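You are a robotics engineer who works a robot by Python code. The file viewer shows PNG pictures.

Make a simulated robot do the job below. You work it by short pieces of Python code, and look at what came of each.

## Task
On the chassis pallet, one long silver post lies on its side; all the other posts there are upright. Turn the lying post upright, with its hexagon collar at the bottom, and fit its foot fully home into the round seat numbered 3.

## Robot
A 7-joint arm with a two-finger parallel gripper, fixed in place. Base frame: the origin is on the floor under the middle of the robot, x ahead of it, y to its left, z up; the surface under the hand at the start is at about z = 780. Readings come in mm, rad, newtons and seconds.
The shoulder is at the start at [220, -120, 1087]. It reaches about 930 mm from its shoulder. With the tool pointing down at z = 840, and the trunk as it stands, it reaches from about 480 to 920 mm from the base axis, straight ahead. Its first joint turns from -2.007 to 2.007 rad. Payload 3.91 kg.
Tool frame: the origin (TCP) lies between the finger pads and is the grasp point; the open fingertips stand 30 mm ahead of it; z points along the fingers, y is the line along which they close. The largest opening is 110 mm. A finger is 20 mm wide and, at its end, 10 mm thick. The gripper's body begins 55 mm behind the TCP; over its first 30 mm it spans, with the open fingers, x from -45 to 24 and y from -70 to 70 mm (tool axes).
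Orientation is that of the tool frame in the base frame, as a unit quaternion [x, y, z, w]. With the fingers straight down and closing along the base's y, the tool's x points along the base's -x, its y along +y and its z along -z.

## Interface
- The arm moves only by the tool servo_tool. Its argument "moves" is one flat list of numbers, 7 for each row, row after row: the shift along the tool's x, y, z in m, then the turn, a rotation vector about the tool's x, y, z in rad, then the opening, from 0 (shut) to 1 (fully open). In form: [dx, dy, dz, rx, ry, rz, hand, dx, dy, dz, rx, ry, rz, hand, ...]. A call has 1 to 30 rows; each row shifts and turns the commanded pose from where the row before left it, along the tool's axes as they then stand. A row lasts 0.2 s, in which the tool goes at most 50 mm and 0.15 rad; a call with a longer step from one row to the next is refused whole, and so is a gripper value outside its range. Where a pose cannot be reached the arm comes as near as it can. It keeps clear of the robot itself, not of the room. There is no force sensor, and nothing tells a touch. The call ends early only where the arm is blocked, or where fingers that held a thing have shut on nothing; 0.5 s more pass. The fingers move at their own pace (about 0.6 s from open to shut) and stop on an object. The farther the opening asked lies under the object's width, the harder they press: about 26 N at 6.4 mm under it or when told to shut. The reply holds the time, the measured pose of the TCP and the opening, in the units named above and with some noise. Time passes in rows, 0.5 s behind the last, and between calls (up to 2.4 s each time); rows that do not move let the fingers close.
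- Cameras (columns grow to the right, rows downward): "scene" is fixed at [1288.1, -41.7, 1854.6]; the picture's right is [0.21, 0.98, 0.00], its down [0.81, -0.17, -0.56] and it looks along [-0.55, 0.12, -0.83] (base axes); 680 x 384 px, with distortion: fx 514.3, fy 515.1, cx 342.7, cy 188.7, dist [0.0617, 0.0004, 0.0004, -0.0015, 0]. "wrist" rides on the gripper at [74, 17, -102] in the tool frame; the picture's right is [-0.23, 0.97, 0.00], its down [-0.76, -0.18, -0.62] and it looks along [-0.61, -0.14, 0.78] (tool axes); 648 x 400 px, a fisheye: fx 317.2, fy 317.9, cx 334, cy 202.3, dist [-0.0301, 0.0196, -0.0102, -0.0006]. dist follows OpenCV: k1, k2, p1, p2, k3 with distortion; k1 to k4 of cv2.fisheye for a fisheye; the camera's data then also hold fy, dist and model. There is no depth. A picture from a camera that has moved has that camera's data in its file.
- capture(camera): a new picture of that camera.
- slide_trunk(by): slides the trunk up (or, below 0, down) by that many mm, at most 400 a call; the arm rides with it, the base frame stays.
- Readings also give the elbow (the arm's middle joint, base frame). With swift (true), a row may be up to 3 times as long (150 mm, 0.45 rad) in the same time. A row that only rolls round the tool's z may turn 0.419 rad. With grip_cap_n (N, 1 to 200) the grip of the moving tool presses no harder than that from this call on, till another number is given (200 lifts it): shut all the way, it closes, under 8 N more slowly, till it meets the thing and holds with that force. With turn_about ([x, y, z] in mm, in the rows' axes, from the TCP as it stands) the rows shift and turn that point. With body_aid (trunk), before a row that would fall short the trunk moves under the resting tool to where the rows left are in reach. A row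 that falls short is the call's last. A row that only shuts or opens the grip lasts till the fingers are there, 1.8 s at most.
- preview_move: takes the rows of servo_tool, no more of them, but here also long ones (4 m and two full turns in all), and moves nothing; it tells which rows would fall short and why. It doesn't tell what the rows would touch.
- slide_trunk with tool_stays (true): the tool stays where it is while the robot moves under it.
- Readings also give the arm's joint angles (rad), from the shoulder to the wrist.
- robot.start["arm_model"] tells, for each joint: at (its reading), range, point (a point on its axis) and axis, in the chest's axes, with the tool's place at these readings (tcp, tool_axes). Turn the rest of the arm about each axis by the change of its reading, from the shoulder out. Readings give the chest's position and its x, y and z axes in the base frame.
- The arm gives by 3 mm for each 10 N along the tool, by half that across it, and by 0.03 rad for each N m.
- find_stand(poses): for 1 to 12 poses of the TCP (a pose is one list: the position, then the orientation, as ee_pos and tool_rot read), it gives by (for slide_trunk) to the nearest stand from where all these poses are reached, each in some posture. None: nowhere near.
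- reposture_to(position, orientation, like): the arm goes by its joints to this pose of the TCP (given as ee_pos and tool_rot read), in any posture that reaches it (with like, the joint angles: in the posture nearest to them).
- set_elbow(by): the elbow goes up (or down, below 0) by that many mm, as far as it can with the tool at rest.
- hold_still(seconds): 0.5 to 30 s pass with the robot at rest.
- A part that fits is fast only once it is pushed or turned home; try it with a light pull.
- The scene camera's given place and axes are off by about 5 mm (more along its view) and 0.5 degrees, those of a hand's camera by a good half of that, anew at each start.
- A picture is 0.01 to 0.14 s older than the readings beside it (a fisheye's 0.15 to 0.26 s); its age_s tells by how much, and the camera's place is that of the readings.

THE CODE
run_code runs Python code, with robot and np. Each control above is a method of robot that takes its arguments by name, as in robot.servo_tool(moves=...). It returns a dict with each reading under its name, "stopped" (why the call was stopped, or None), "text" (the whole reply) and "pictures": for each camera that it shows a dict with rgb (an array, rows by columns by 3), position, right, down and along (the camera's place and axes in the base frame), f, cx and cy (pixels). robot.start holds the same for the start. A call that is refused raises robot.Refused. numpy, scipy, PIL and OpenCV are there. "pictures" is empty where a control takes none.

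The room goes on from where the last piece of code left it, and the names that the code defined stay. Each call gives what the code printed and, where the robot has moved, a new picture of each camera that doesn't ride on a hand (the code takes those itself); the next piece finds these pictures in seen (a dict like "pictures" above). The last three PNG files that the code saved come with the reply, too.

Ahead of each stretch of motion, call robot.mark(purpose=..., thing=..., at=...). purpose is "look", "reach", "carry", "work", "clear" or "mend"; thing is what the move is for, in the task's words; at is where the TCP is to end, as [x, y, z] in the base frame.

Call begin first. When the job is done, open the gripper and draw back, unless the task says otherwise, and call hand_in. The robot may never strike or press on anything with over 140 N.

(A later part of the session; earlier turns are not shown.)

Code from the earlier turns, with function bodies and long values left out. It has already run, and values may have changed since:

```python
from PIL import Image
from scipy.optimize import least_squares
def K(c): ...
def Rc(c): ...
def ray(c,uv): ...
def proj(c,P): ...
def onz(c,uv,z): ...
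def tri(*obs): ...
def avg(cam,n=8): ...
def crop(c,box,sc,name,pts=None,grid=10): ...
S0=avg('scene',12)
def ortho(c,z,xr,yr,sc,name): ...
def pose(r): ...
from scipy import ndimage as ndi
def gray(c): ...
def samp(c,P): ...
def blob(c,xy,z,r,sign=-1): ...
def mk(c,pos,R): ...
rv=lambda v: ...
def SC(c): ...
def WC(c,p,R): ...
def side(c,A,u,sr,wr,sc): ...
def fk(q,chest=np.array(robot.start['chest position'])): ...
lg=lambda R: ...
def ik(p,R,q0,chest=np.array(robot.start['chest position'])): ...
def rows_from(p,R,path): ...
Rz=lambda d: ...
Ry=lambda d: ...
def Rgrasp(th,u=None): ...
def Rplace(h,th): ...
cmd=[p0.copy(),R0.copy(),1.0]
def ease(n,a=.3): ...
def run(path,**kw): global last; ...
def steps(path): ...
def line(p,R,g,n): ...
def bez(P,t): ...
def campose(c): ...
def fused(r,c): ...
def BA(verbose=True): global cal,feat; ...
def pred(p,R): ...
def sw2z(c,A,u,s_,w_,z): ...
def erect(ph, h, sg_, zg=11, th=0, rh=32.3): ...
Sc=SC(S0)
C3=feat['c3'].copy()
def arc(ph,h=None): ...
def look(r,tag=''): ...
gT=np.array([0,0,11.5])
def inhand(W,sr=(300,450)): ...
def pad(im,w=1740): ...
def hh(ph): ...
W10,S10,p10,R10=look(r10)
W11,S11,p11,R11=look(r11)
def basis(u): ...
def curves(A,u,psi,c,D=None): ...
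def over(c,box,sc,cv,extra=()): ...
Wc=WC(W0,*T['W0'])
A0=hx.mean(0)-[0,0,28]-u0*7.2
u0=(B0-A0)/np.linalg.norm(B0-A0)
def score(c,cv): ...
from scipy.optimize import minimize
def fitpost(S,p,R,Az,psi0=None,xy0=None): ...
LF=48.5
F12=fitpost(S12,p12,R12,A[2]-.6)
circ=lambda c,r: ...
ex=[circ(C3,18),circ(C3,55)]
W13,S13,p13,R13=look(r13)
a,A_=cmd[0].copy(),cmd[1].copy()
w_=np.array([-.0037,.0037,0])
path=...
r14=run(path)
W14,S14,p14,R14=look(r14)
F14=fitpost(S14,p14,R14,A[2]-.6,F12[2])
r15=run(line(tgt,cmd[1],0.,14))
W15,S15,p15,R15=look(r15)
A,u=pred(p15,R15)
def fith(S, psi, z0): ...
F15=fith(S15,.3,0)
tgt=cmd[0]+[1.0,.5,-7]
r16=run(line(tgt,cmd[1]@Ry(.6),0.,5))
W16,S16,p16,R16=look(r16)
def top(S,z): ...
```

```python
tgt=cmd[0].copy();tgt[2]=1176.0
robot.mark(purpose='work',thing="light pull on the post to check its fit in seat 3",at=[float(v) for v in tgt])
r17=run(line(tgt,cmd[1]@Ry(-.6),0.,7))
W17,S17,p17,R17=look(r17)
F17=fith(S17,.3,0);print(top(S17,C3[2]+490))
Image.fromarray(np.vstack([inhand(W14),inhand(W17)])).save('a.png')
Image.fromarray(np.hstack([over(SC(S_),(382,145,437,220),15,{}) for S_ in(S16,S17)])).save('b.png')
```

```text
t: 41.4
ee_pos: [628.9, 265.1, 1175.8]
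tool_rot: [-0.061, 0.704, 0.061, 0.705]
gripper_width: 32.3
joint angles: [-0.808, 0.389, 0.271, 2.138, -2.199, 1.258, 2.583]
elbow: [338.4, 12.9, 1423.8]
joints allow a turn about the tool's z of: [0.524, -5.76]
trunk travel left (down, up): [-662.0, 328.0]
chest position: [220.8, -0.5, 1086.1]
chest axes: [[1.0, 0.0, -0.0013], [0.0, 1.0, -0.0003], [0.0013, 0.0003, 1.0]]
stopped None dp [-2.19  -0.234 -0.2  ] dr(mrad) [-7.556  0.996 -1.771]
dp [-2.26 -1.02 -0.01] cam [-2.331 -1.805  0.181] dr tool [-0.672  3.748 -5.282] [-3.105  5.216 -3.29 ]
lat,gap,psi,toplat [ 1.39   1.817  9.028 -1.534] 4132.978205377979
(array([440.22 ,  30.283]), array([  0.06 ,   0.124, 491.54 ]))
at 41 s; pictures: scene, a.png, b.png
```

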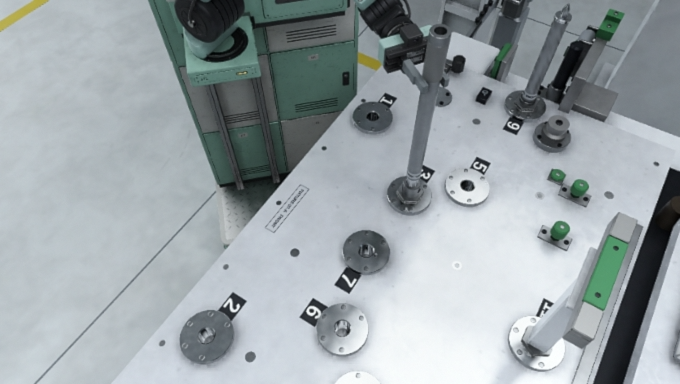

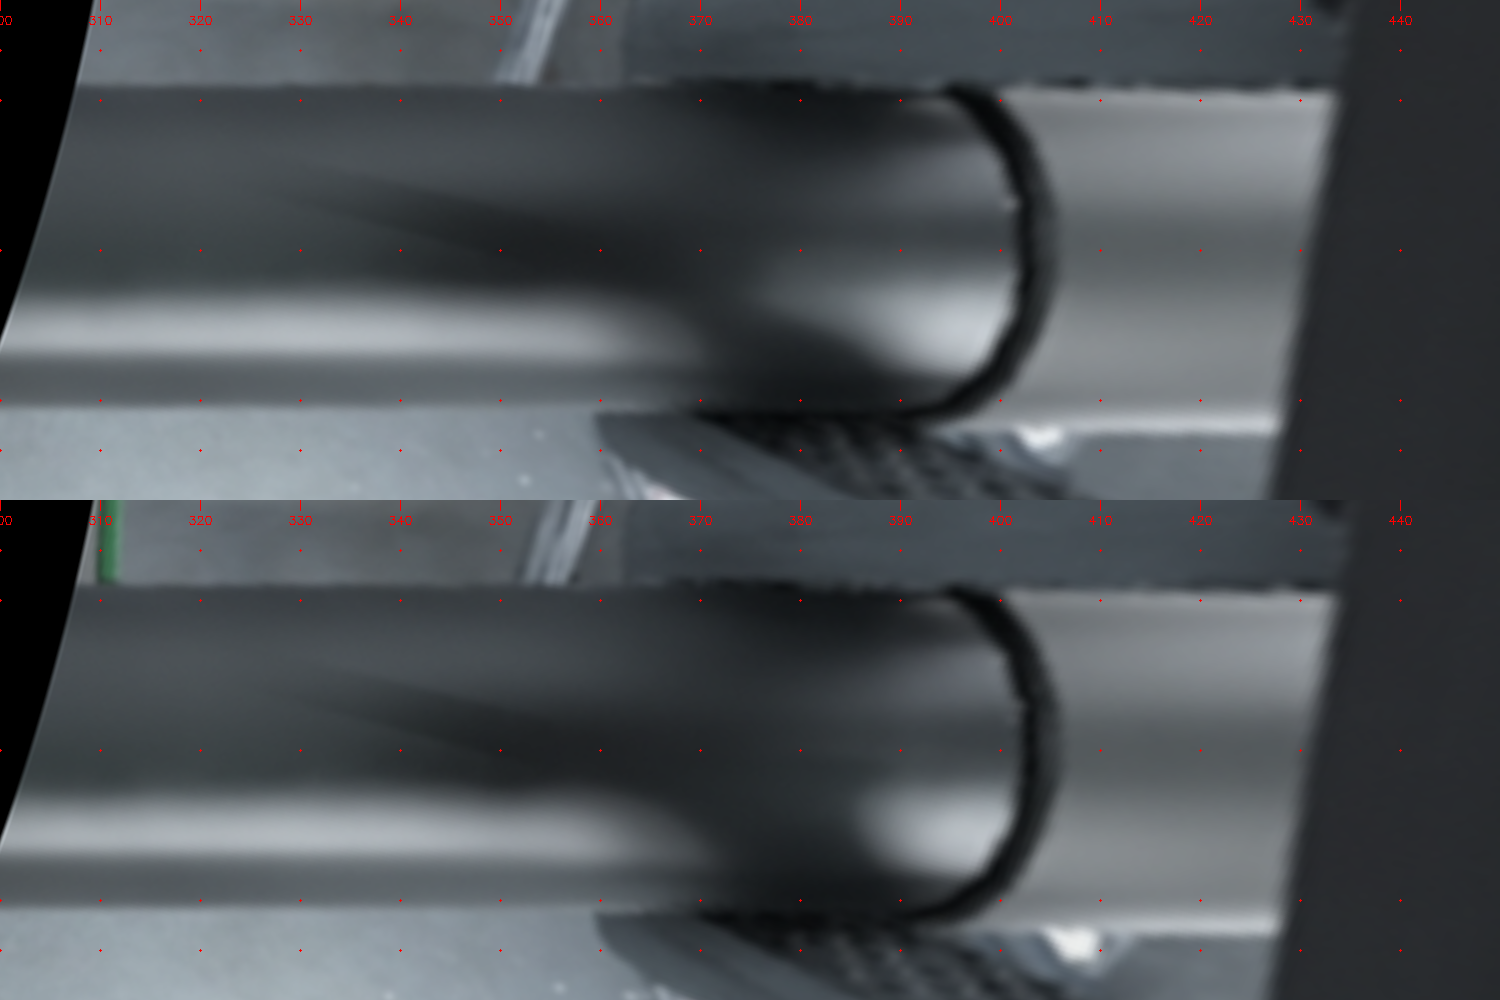

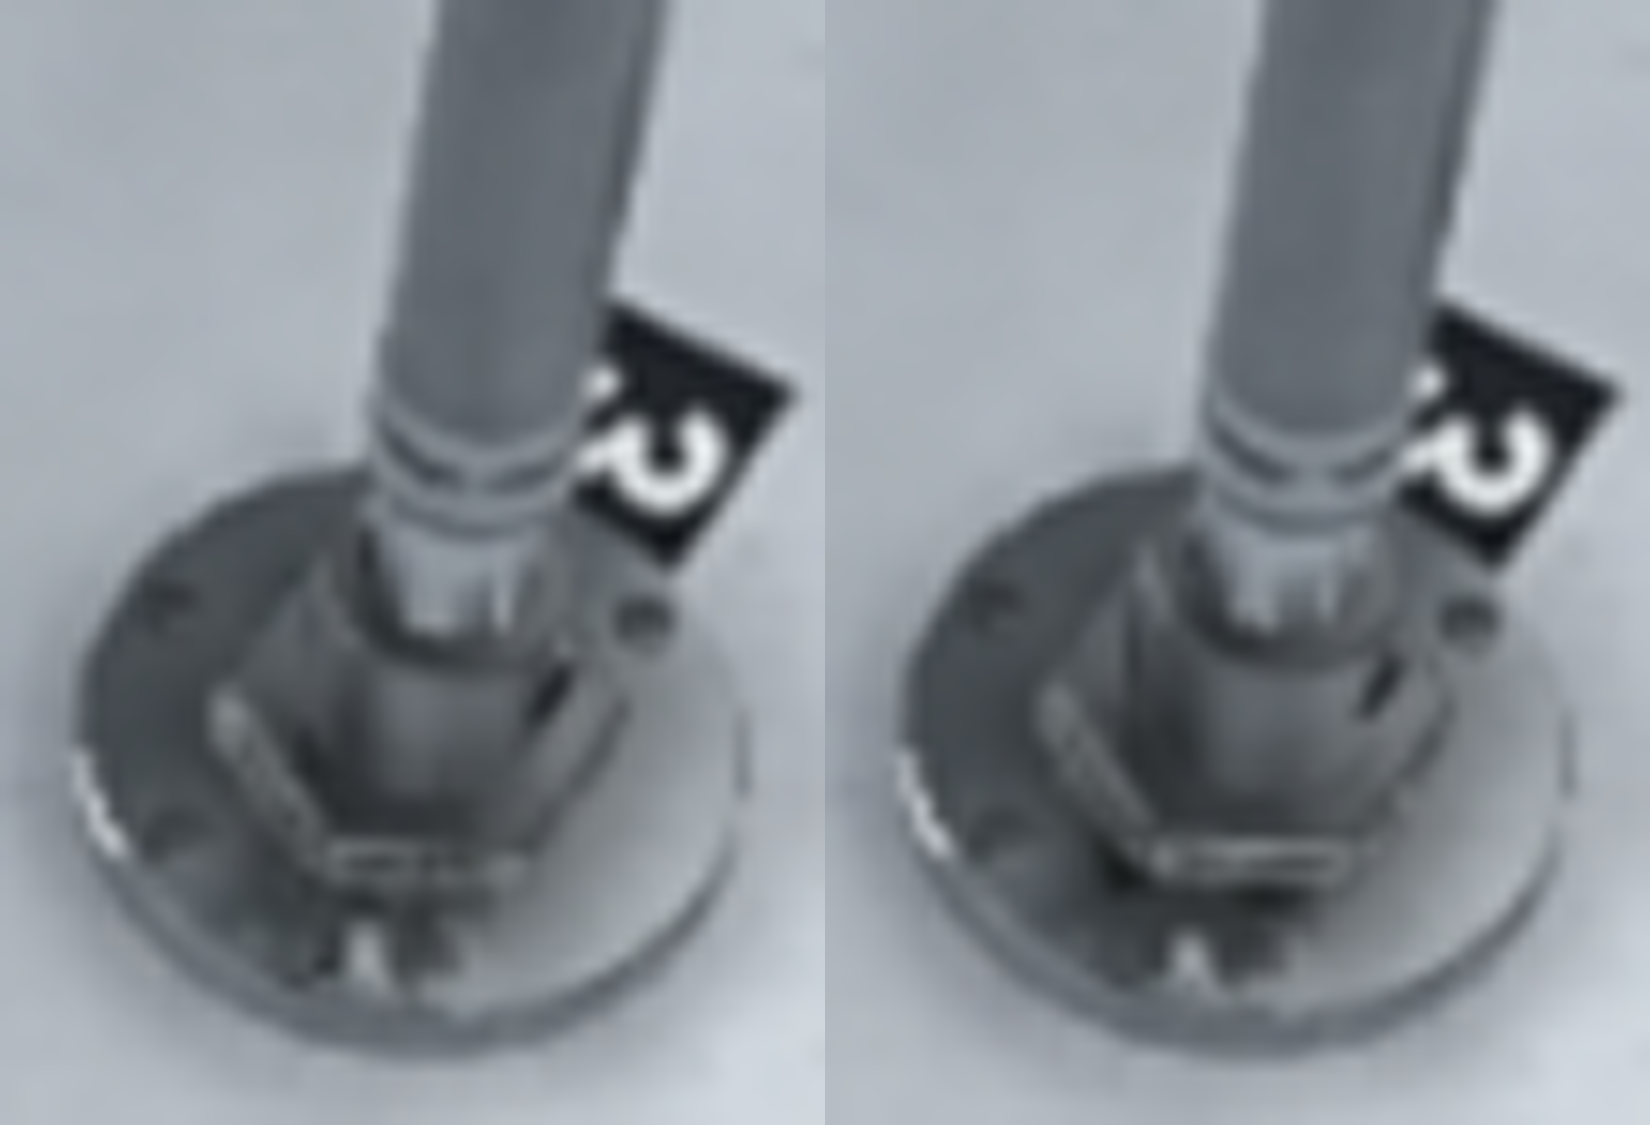

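```python
# bore centre from the flange's outline and bolts, in both start pictures
def radial(c,ctr,r0,r1,angs):
    rs=np.arange(r0,r1,.1);out=[]
    for t in angs:
        P=ctr+np.outer(rs,[np.cos(t),np.sin(t),0]);q=proj(c,P);I=ndi.map_coordinates(gray(c),[q[:,1],q[:,0]],order=3);d=np.gradient(I);k=np.abs(d).argmax();out.append((np.degrees(t),rs[k],d[k]*10))
    return np.array(out)
an=np.radians(np.arange(0,360,20))
print(np.c_[radial(Wc,C3,14,22,an),radial(Wc,C3,50,60,an)[:,1:],radial(SC(S11),C3,49,66,an)[:,1:]])
bo=np.array([feat['b3%d'%i] for i in range(5)]);o=least_squares(lambda x:np.linalg.norm(bo[:,:2]-x[:2],axis=1)-x[2],[638,266,44]);print('bolt circle',o.x,C3)
def enh(im,lo=30,hi=150): return np.clip((im.astype(float)-lo)*255/(hi-lo),0,255).astype(np.uint8)
Image.fromarray(np.hstack([enh(over(SC(S16),(384,168,434,218),11,{})),enh(over(SC(S17),(384,168,434,218),11,{})),enh(over(SC(S16),(500,78,550,128),11,{}))])).save('a.png')
Image.fromarray(np.vstack([side(c,A_,u_,(-70,30),22,14) for c,A_,u_ in((Wc,A0,u0),(Sc,A0,u0))])).save('b.png')
for nm,W_ in(('stand',W10),('hang',W14),('press1',W15),('press2',W16),('pull',W17)): print(nm,campose(W_)[0]+campose(W_)[1]@gT)
```

```text
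[[  0.     18.4    40.472  54.     -4.798  61.5    15.18 ]
 [ 20.     17.8    46.788  54.     -9.301  53.1   -21.748]
 [ 40.     16.2    44.347  53.9   -12.655  53.1   -26.673]
 [ 60.     16.9    51.03   54.    -13.789  54.8     2.711]
 [ 80.     17.6    68.025  54.4   -15.665  55.8    10.898]
 [100.     17.2    61.117  53.4   -32.281  49.      9.836]
 [120.     17.5    52.18   54.    -47.093  55.3   -17.298]
 [140.     18.1    36.327  54.6   -65.225  60.3    39.566]
 [160.     18.4    44.857  54.2   -42.092  54.2    20.817]
 [180.     17.9    38.104  53.8   -45.333  54.2    16.159]
 [200.     18.3    43.369  54.    -38.422  55.1    25.365]
 [220.     17.9    45.041  53.7   -27.993  54.6    24.624]
 [240.     17.6    43.133  53.9   -12.01   54.8    21.467]
 [260.     18.3    51.363  53.8    -9.643  53.4    17.867]
 [280.     17.9    44.312  50.      9.338  52.3    33.239]
 [300.     17.6    43.246  55.     -4.616  60.3    11.737]
 [320.     17.9    38.434  54.7    -4.382  61.4    15.298]
 [340.     18.5    37.719  50.     12.265  62.5    13.178]]
bolt circle [637.759 265.535  44.953] [638.285 265.888 791.138]
stand [ 481.804  224.573 1208.156]
hang [ 637.733  265.055 1210.066]
press1 [ 638.642  265.33  1174.573]
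press2 [ 639.79   266.293 1170.54 ]
pull [ 640.078  265.561 1176.163]
at 41 s; pictures: a.png, b.png
```

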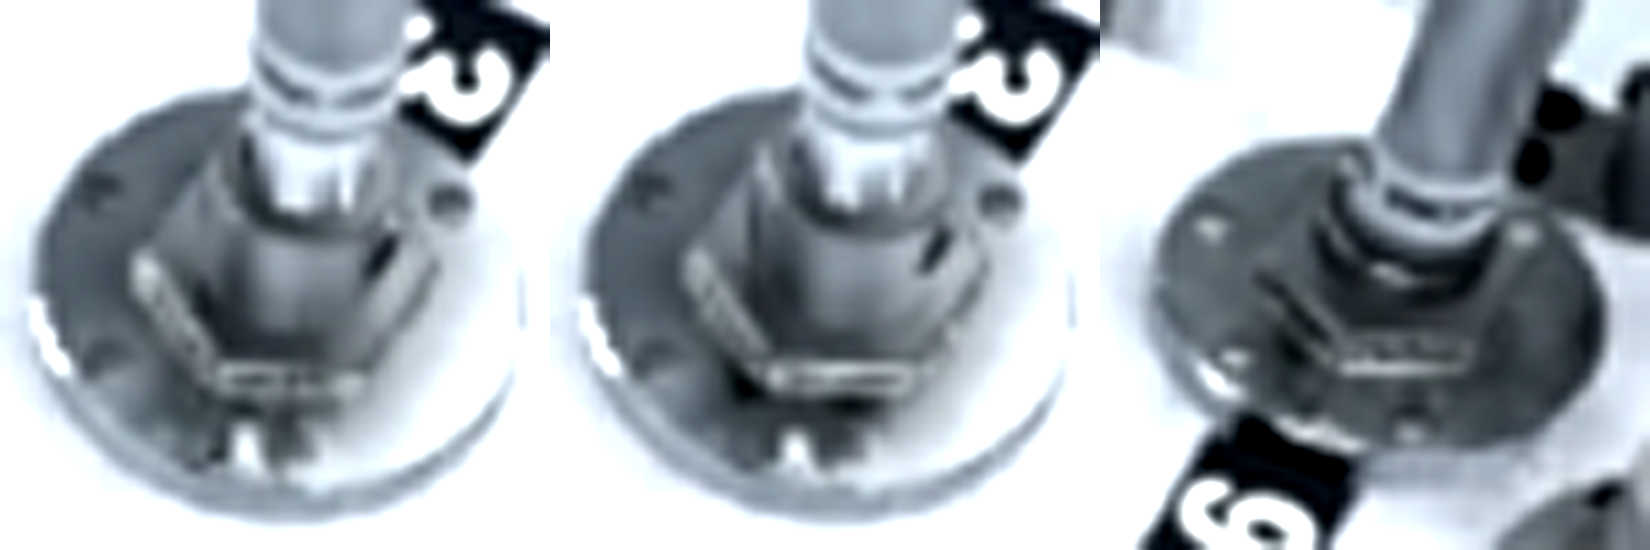

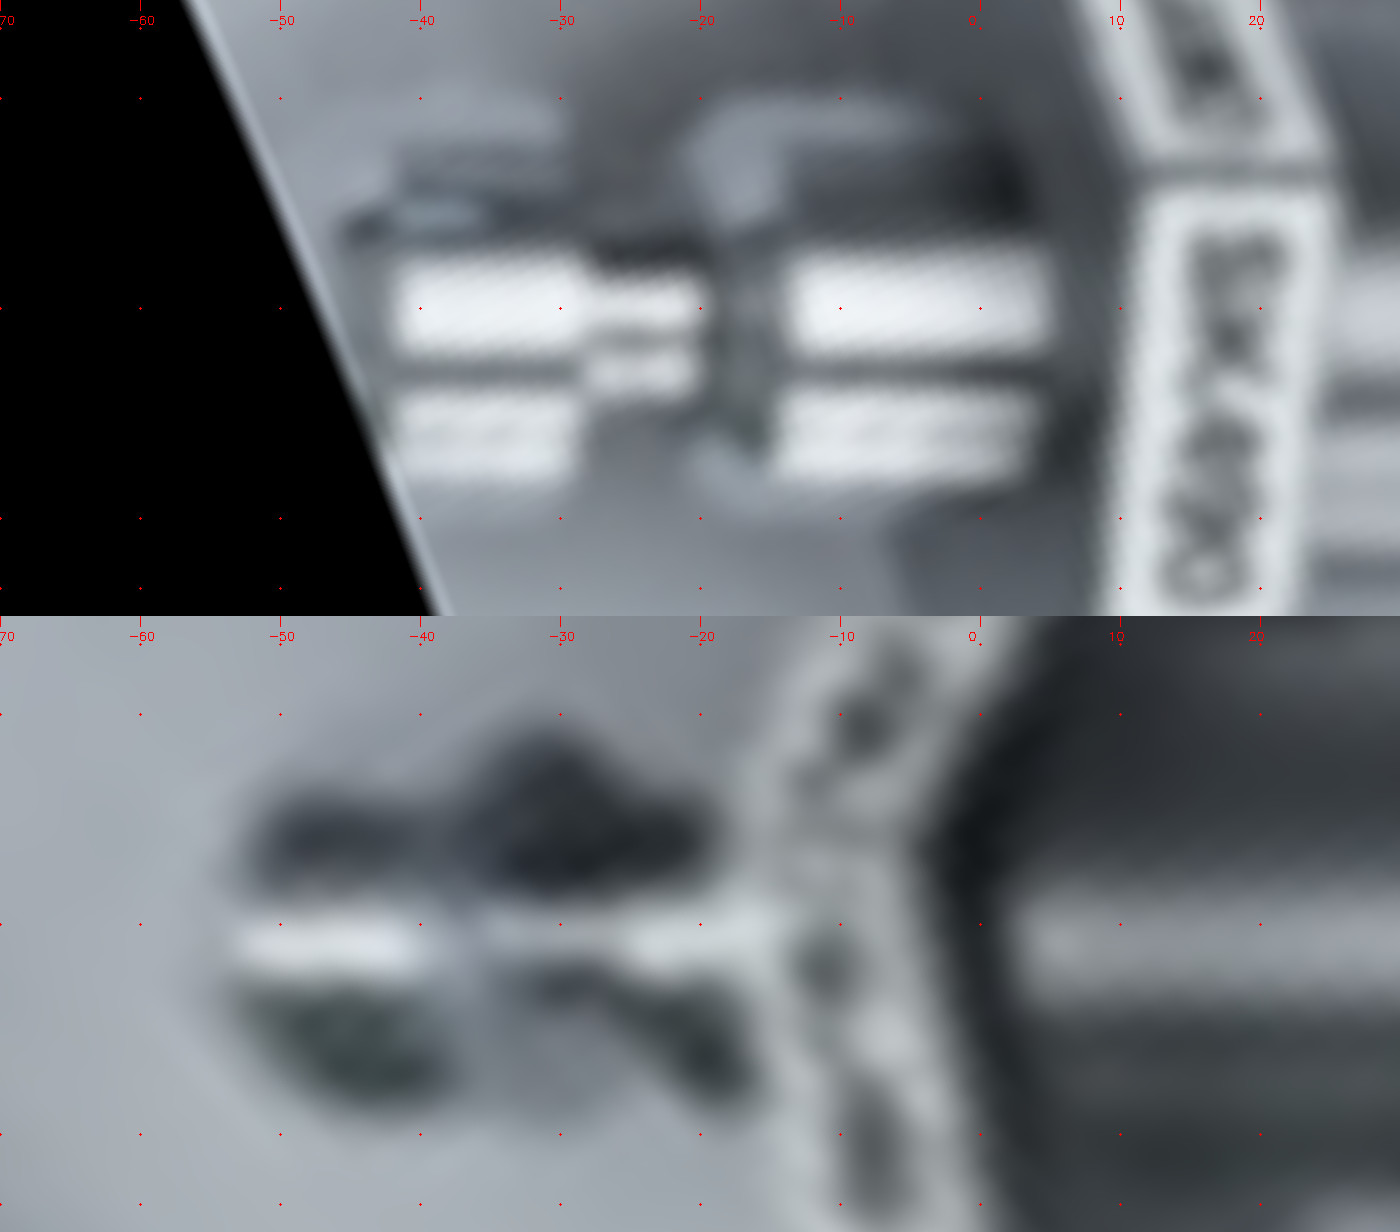

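```python
a,A_=cmd[0].copy(),cmd[1].copy();dn=a+[-.7,0,-10];up=dn.copy();up[2]=1296
robot.mark(purpose='work',thing="press the post home in seat 3 from its top",at=[float(up[0]),float(up[1]),1291.])
path=[(a+(dn-a)*t,A_,0.) for t in ease(4)]+[(dn,A_,.52)]+[(dn+(up-dn)*t,A_,.52) for t in ease(8)]+[(up,A_,.52),(up,A_,0.)]
pv=robot.preview_move(moves=rows_from(cmd[0],cmd[1],path))['text'];print(pv);assert pv.startswith('every')
r18=run(path)
W18,S18,p18,R18=look(r18)
F18=fith(S18,.3,0)
crop(W18,(170,40,490,300),4,'a.png')
Image.fromarray(np.hstack([over(SC(S18),(382,145,437,220),12,{}),over(SC(S18),(410,0,465,75),12,{})])).save('b.png')
```

```text
every row is in reach
t: 46.5
ee_pos: [631.0, 264.1, 1295.5]
tool_rot: [-0.061, 0.703, 0.062, 0.706]
gripper_width: 0.1
joint angles: [-0.777, 0.187, 0.288, 1.991, -2.04, 1.052, 2.281]
elbow: [287.1, -39.0, 1452.4]
joints allow a turn about the tool's z of: [0.698, -5.236]
trunk travel left (down, up): [-662.0, 328.0]
chest position: [221.4, -0.1, 1087.2]
chest axes: [[1.0, 0.0, -0.0007], [0.0, 1.0, 0.0001], [0.0007, -0.0001, 1.0]]
stopped None dp [ 0.61  -1.234 -0.5  ] dr(mrad) [-5.903 -1.703 -0.37 ]
dp [ 0.094 -0.868  0.174] cam [-0.422 -0.502  0.849] dr tool [-0.347  1.13  -5.718] [-1.037  2.915 -5.325]
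lat,gap,psi,toplat [ 1.236  0.616  9.484 -1.125] 4132.666378457635
at 46 s; pictures: scene, a.png, b.png
```

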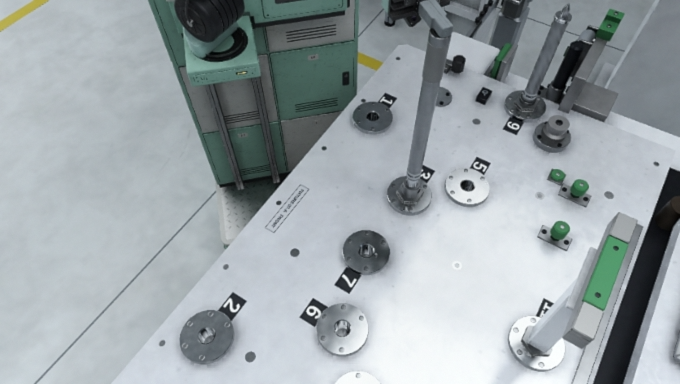

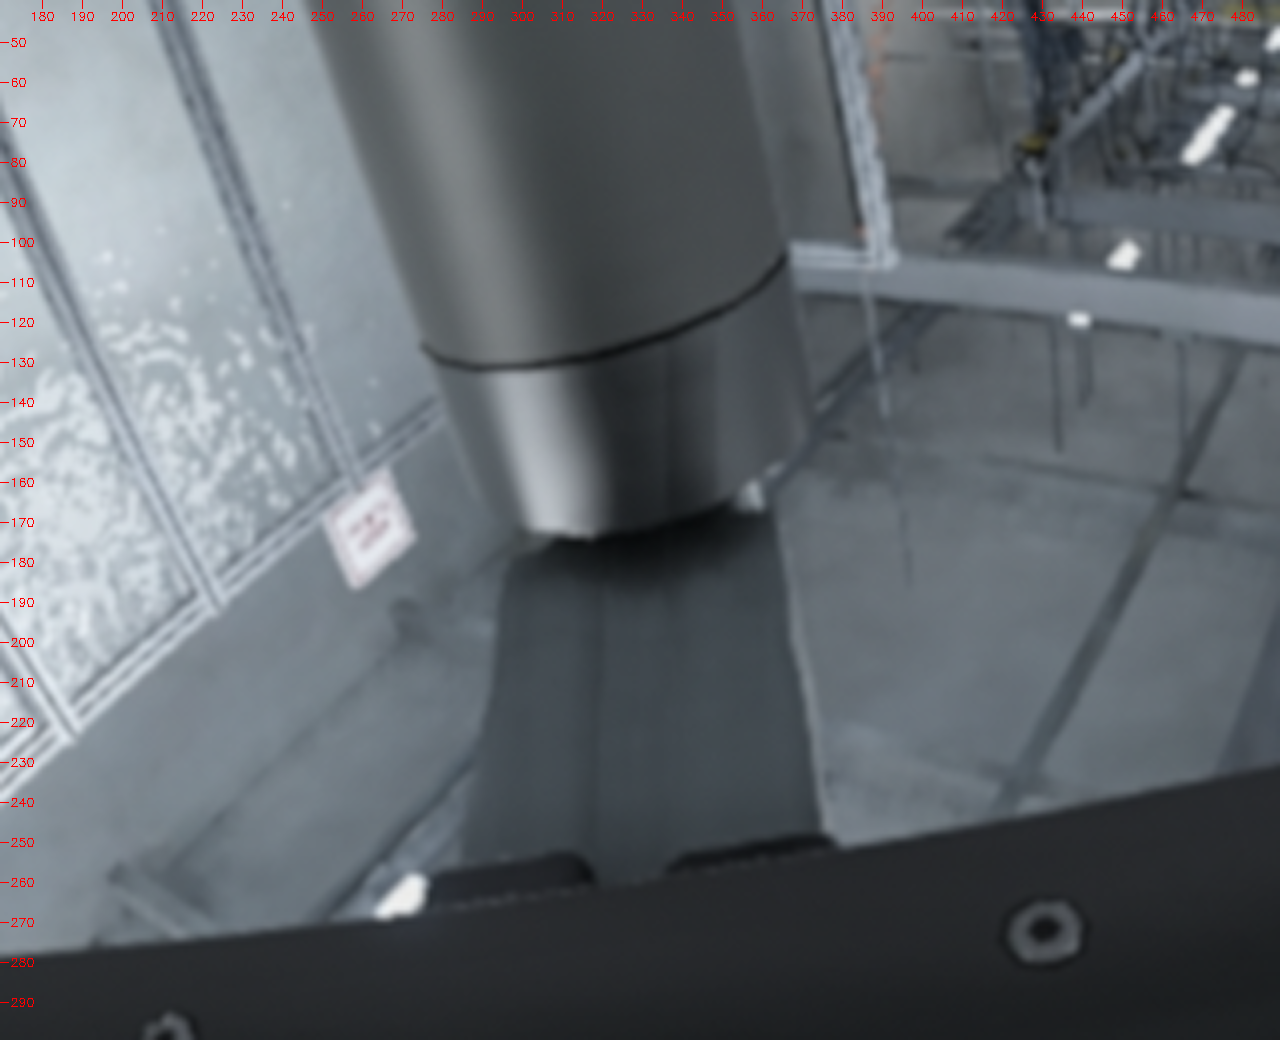

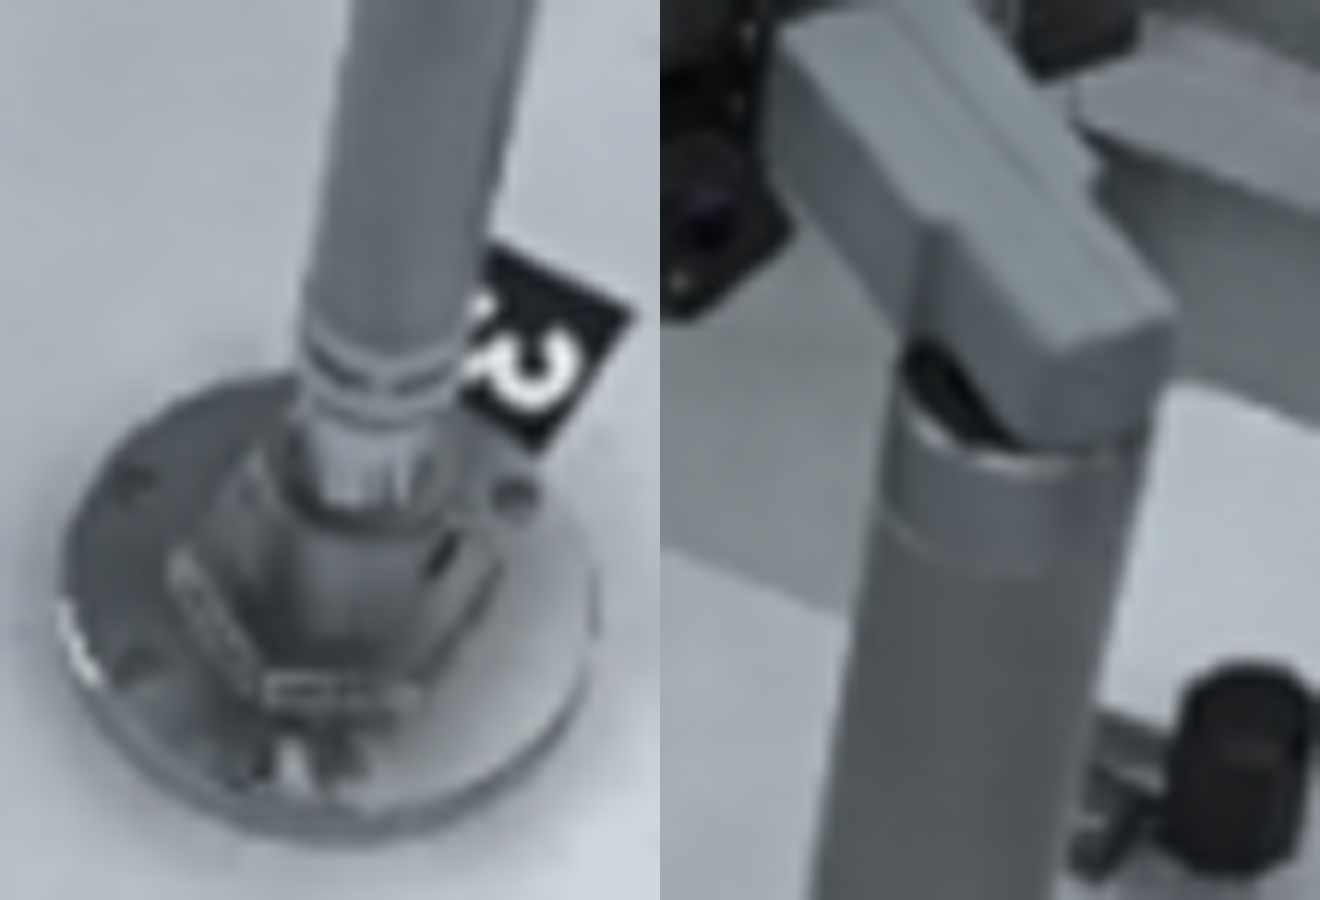

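```python
cT=WC(W18,np.zeros(3),np.eye(3));d=ray(cT,(329,172.5))[0];Pn=cT['position']+d*((9.5-17)-cT['position'][2])/d[2];gap=Pn[0]-1-10;print(Pn,gap)
gap=float(np.clip(gap,2,6))
hov=cmd[0].copy();tgt=hov-[0,0,gap+10]
robot.mark(purpose='work',thing="press the post home in seat 3 from its top",at=[float(v) for v in tgt])
r19=run(line(tgt,cmd[1],0.,8))
W19,S19,p19,R19=look(r19)
F19=fith(S19,.3,0)
Image.fromarray(np.hstack([over(SC(S_),(382,145,437,220),12,{}) for S_ in(S18,S19)])).save('b.png')
```

```text
[15.673  1.654 -7.5  ] 4.67307951598378
t: 48.1
ee_pos: [629.0, 263.4, 1294.4]
tool_rot: [-0.058, 0.697, 0.064, 0.712]
gripper_width: 0.1
joint angles: [-0.78, 0.195, 0.29, 2.004, -2.065, 1.077, 2.311]
elbow: [288.9, -34.9, 1454.8]
joints allow a turn about the tool's z of: [0.698, -5.411]
trunk travel left (down, up): [-662.0, 328.0]
chest position: [221.0, -0.1, 1088.0]
chest axes: [[1.0, 0.0, 0.0], [0.0, 1.0, 0.0005], [0.0, -0.0005, 1.0]]
stopped None dp [-1.39  -1.934 13.073] dr(mrad) [  2.622 -17.986  -1.831]
dp [-2.195 -1.575 13.077] cam [-3.001 -1.215 13.081] dr tool [  0.452 -16.945   0.71 ] [ -0.796 -15.71    1.968]
lat,gap,psi,toplat [ 1.236  0.74   9.503 -1.405] 4095.711354868322
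at 48 s; pictures: scene, b.png
```

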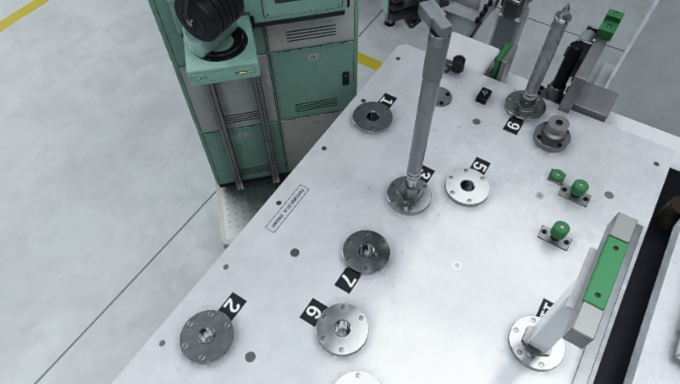

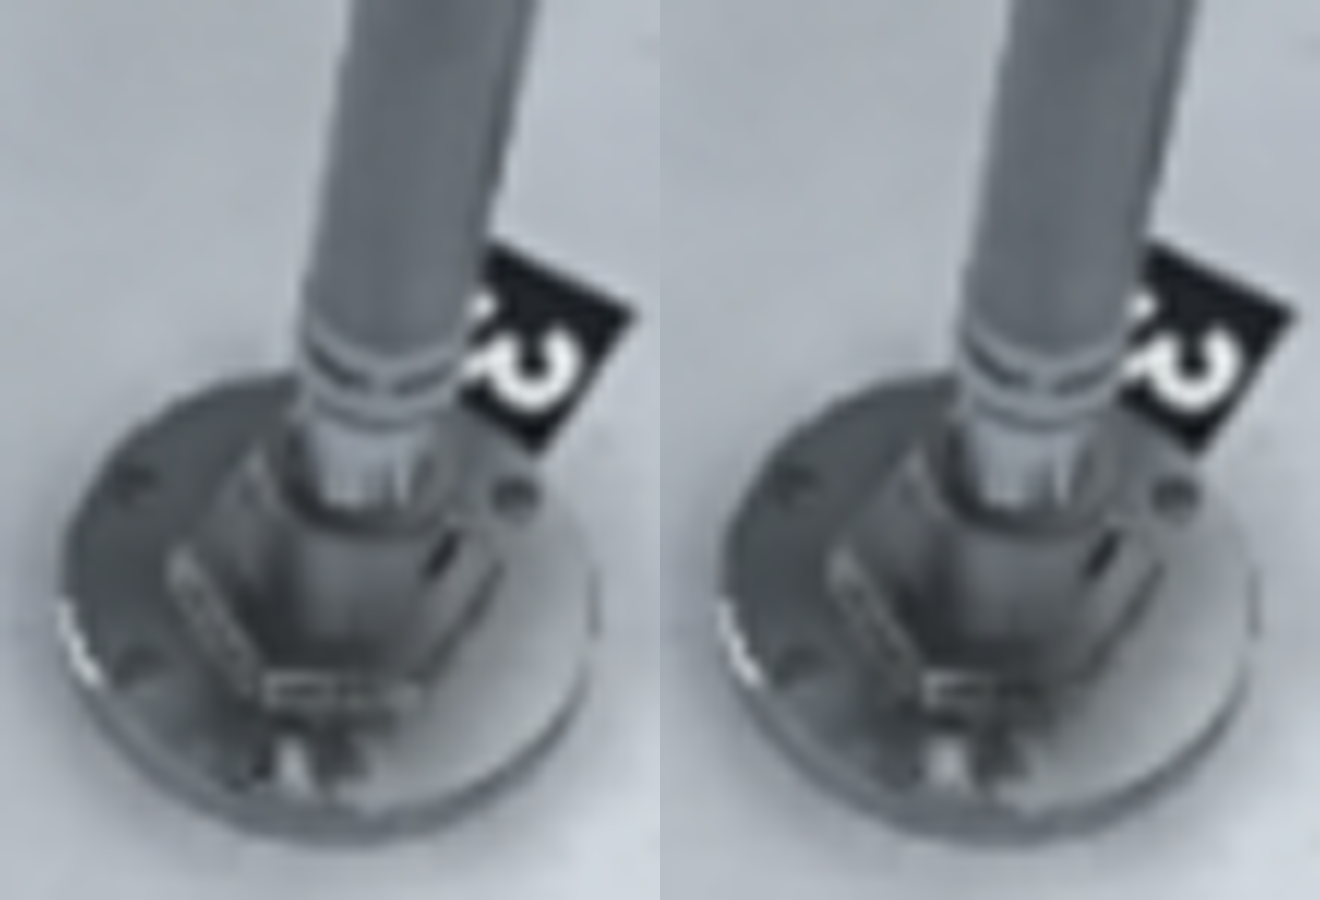

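```python
a,A_=cmd[0].copy(),cmd[1].copy();end=a+[0,0,50]-A_[:,2]*115
robot.mark(purpose='clear',thing='the silver post in seat 3',at=[float(v) for v in end])
b=a+[0,0,21]
path=[(a+[0,0,z],A_,0.) for z in(4,12,21)]+[(bez([b,b+[0,0,26],end],t),A_,min(1.,t*1.4)) for t in(.2,.4,.57,.72,.85,.95,1)]
pv=robot.preview_move(moves=rows_from(cmd[0],cmd[1],path))['text'];print(pv,steps(path));assert pv.startswith('every')
r20=run(path)
W20,S20,p20,R20=look(r20)
F20=fith(S20,.3,0);print(top(S20,C3[2]+490))
Image.fromarray(np.vstack([S0['rgb'],S20['rgb']])).resize((1360,1536),Image.LANCZOS).save('a.png')
Image.fromarray(np.hstack([over(SC(S20),(382,145,437,220),12,{}),over(SC(S20),(382,145,437,220),12,curves(C3,np.array([0,0,1.]),F20[2],Sc))])).save('b.png')
```

```text
every row is in reach (np.float64(23.55461868031359), np.float64(0.0))
t: 50.6
ee_pos: [515.5, 244.2, 1328.3]
tool_rot: [-0.059, 0.703, 0.063, 0.706]
gripper_width: 110.1
joint angles: [-0.885, -0.019, 0.407, 2.129, -1.815, 1.183, 2.166]
elbow: [223.9, -86.8, 1469.0]
joints allow a turn about the tool's z of: [0.698, -5.061]
trunk travel left (down, up): [-662.0, 328.0]
chest position: [221.5, -0.3, 1086.7]
chest axes: [[1.0, 0.0, -0.0005], [0.0, 1.0, 0.0002], [0.0005, -0.0002, 1.0]]
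stopped None dp [-1.637 -1.169 -2.602] dr(mrad) [-1.675 -1.328 -1.773]
dp [-2.503 -1.452 -1.827] cam [-3.368 -1.734 -1.052] dr tool [-0.213  0.584 -1.5  ] [-2.184  2.197 -1.113]
lat,gap,psi,toplat [ 1.232  0.564  9.352 -1.147] 4119.309218063876
(array([440.182,  30.916]), array([  0.118,   0.247, 490.287]))
at 51 s; pictures: scene, a.png, b.png
```

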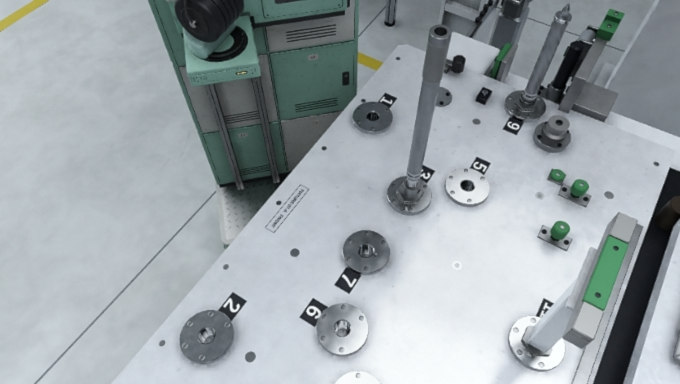

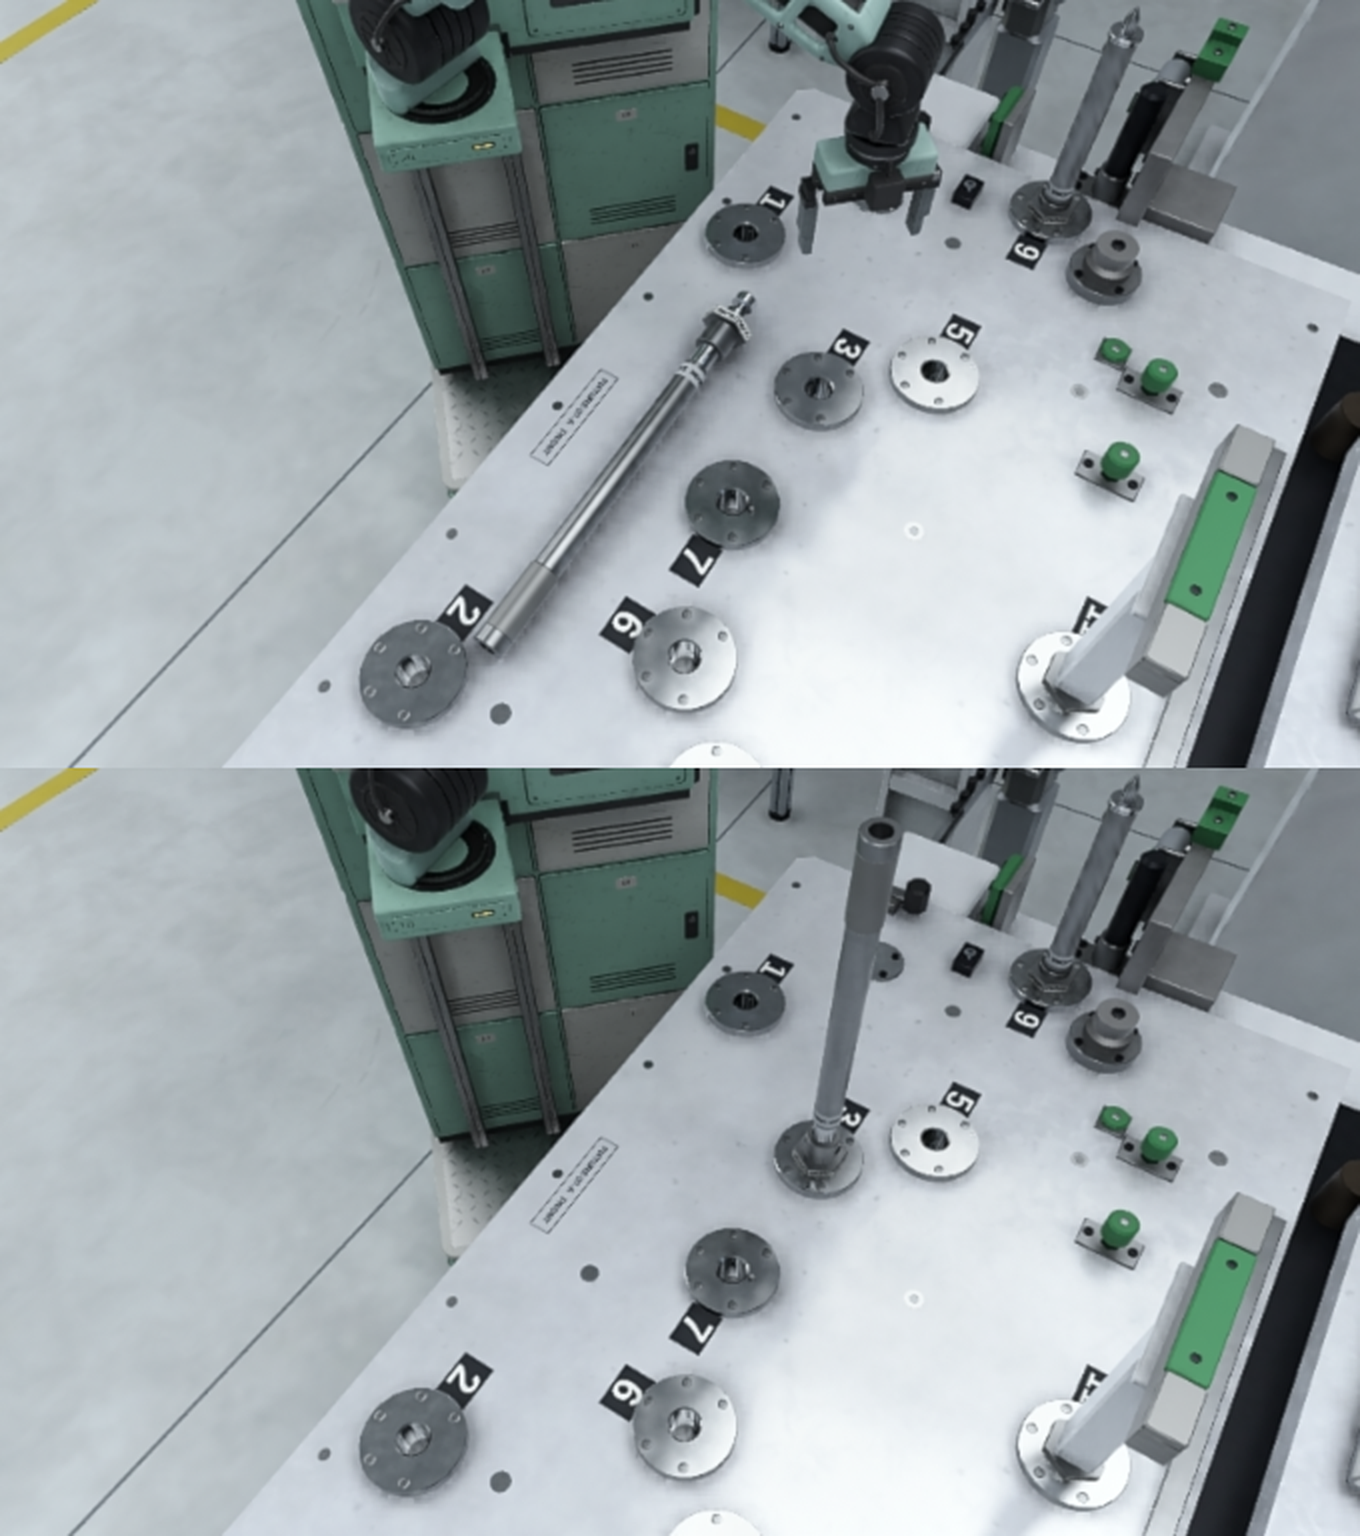

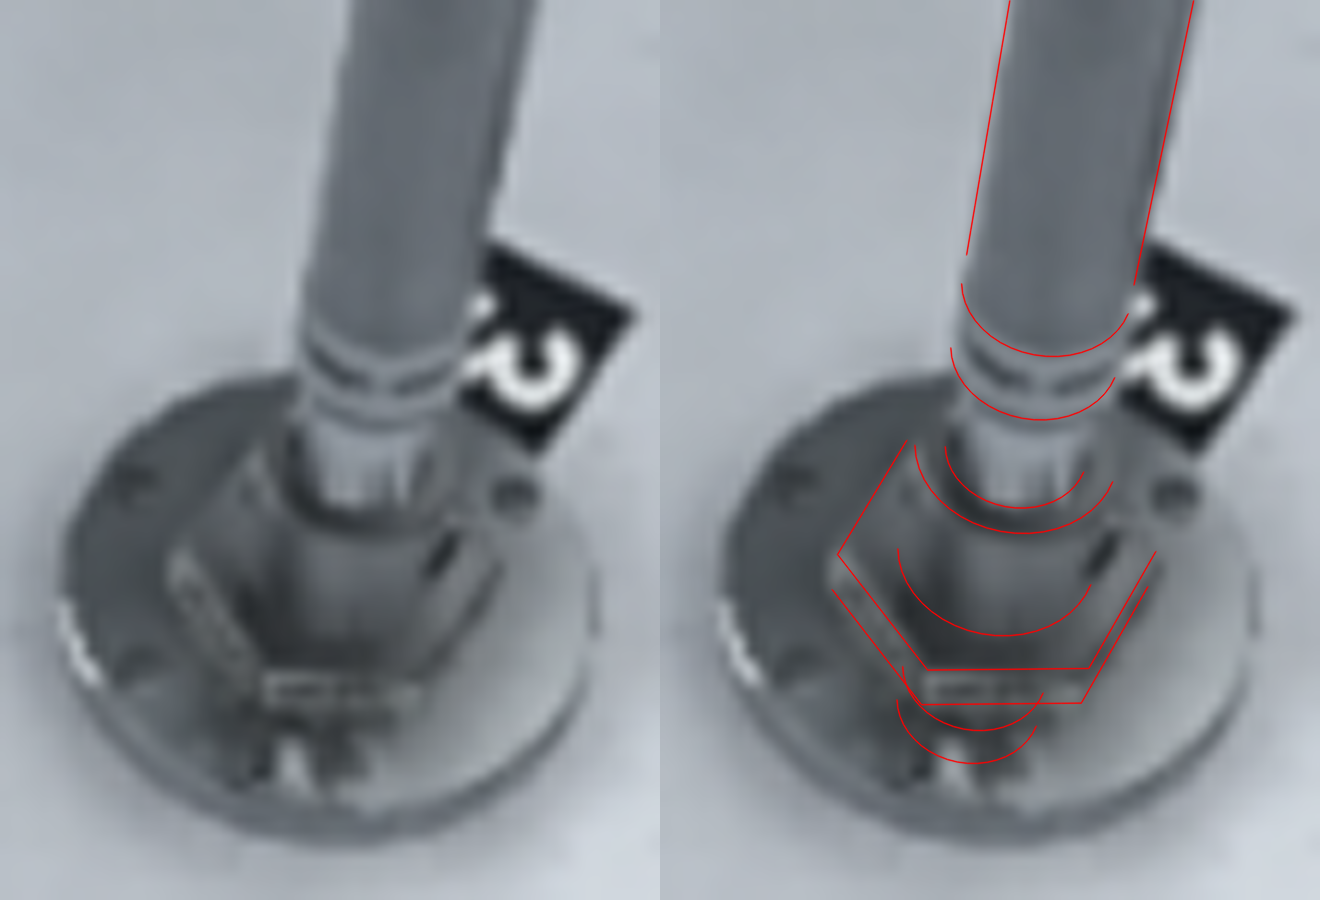

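Request:
hand_in()

```text
Handed in.
```

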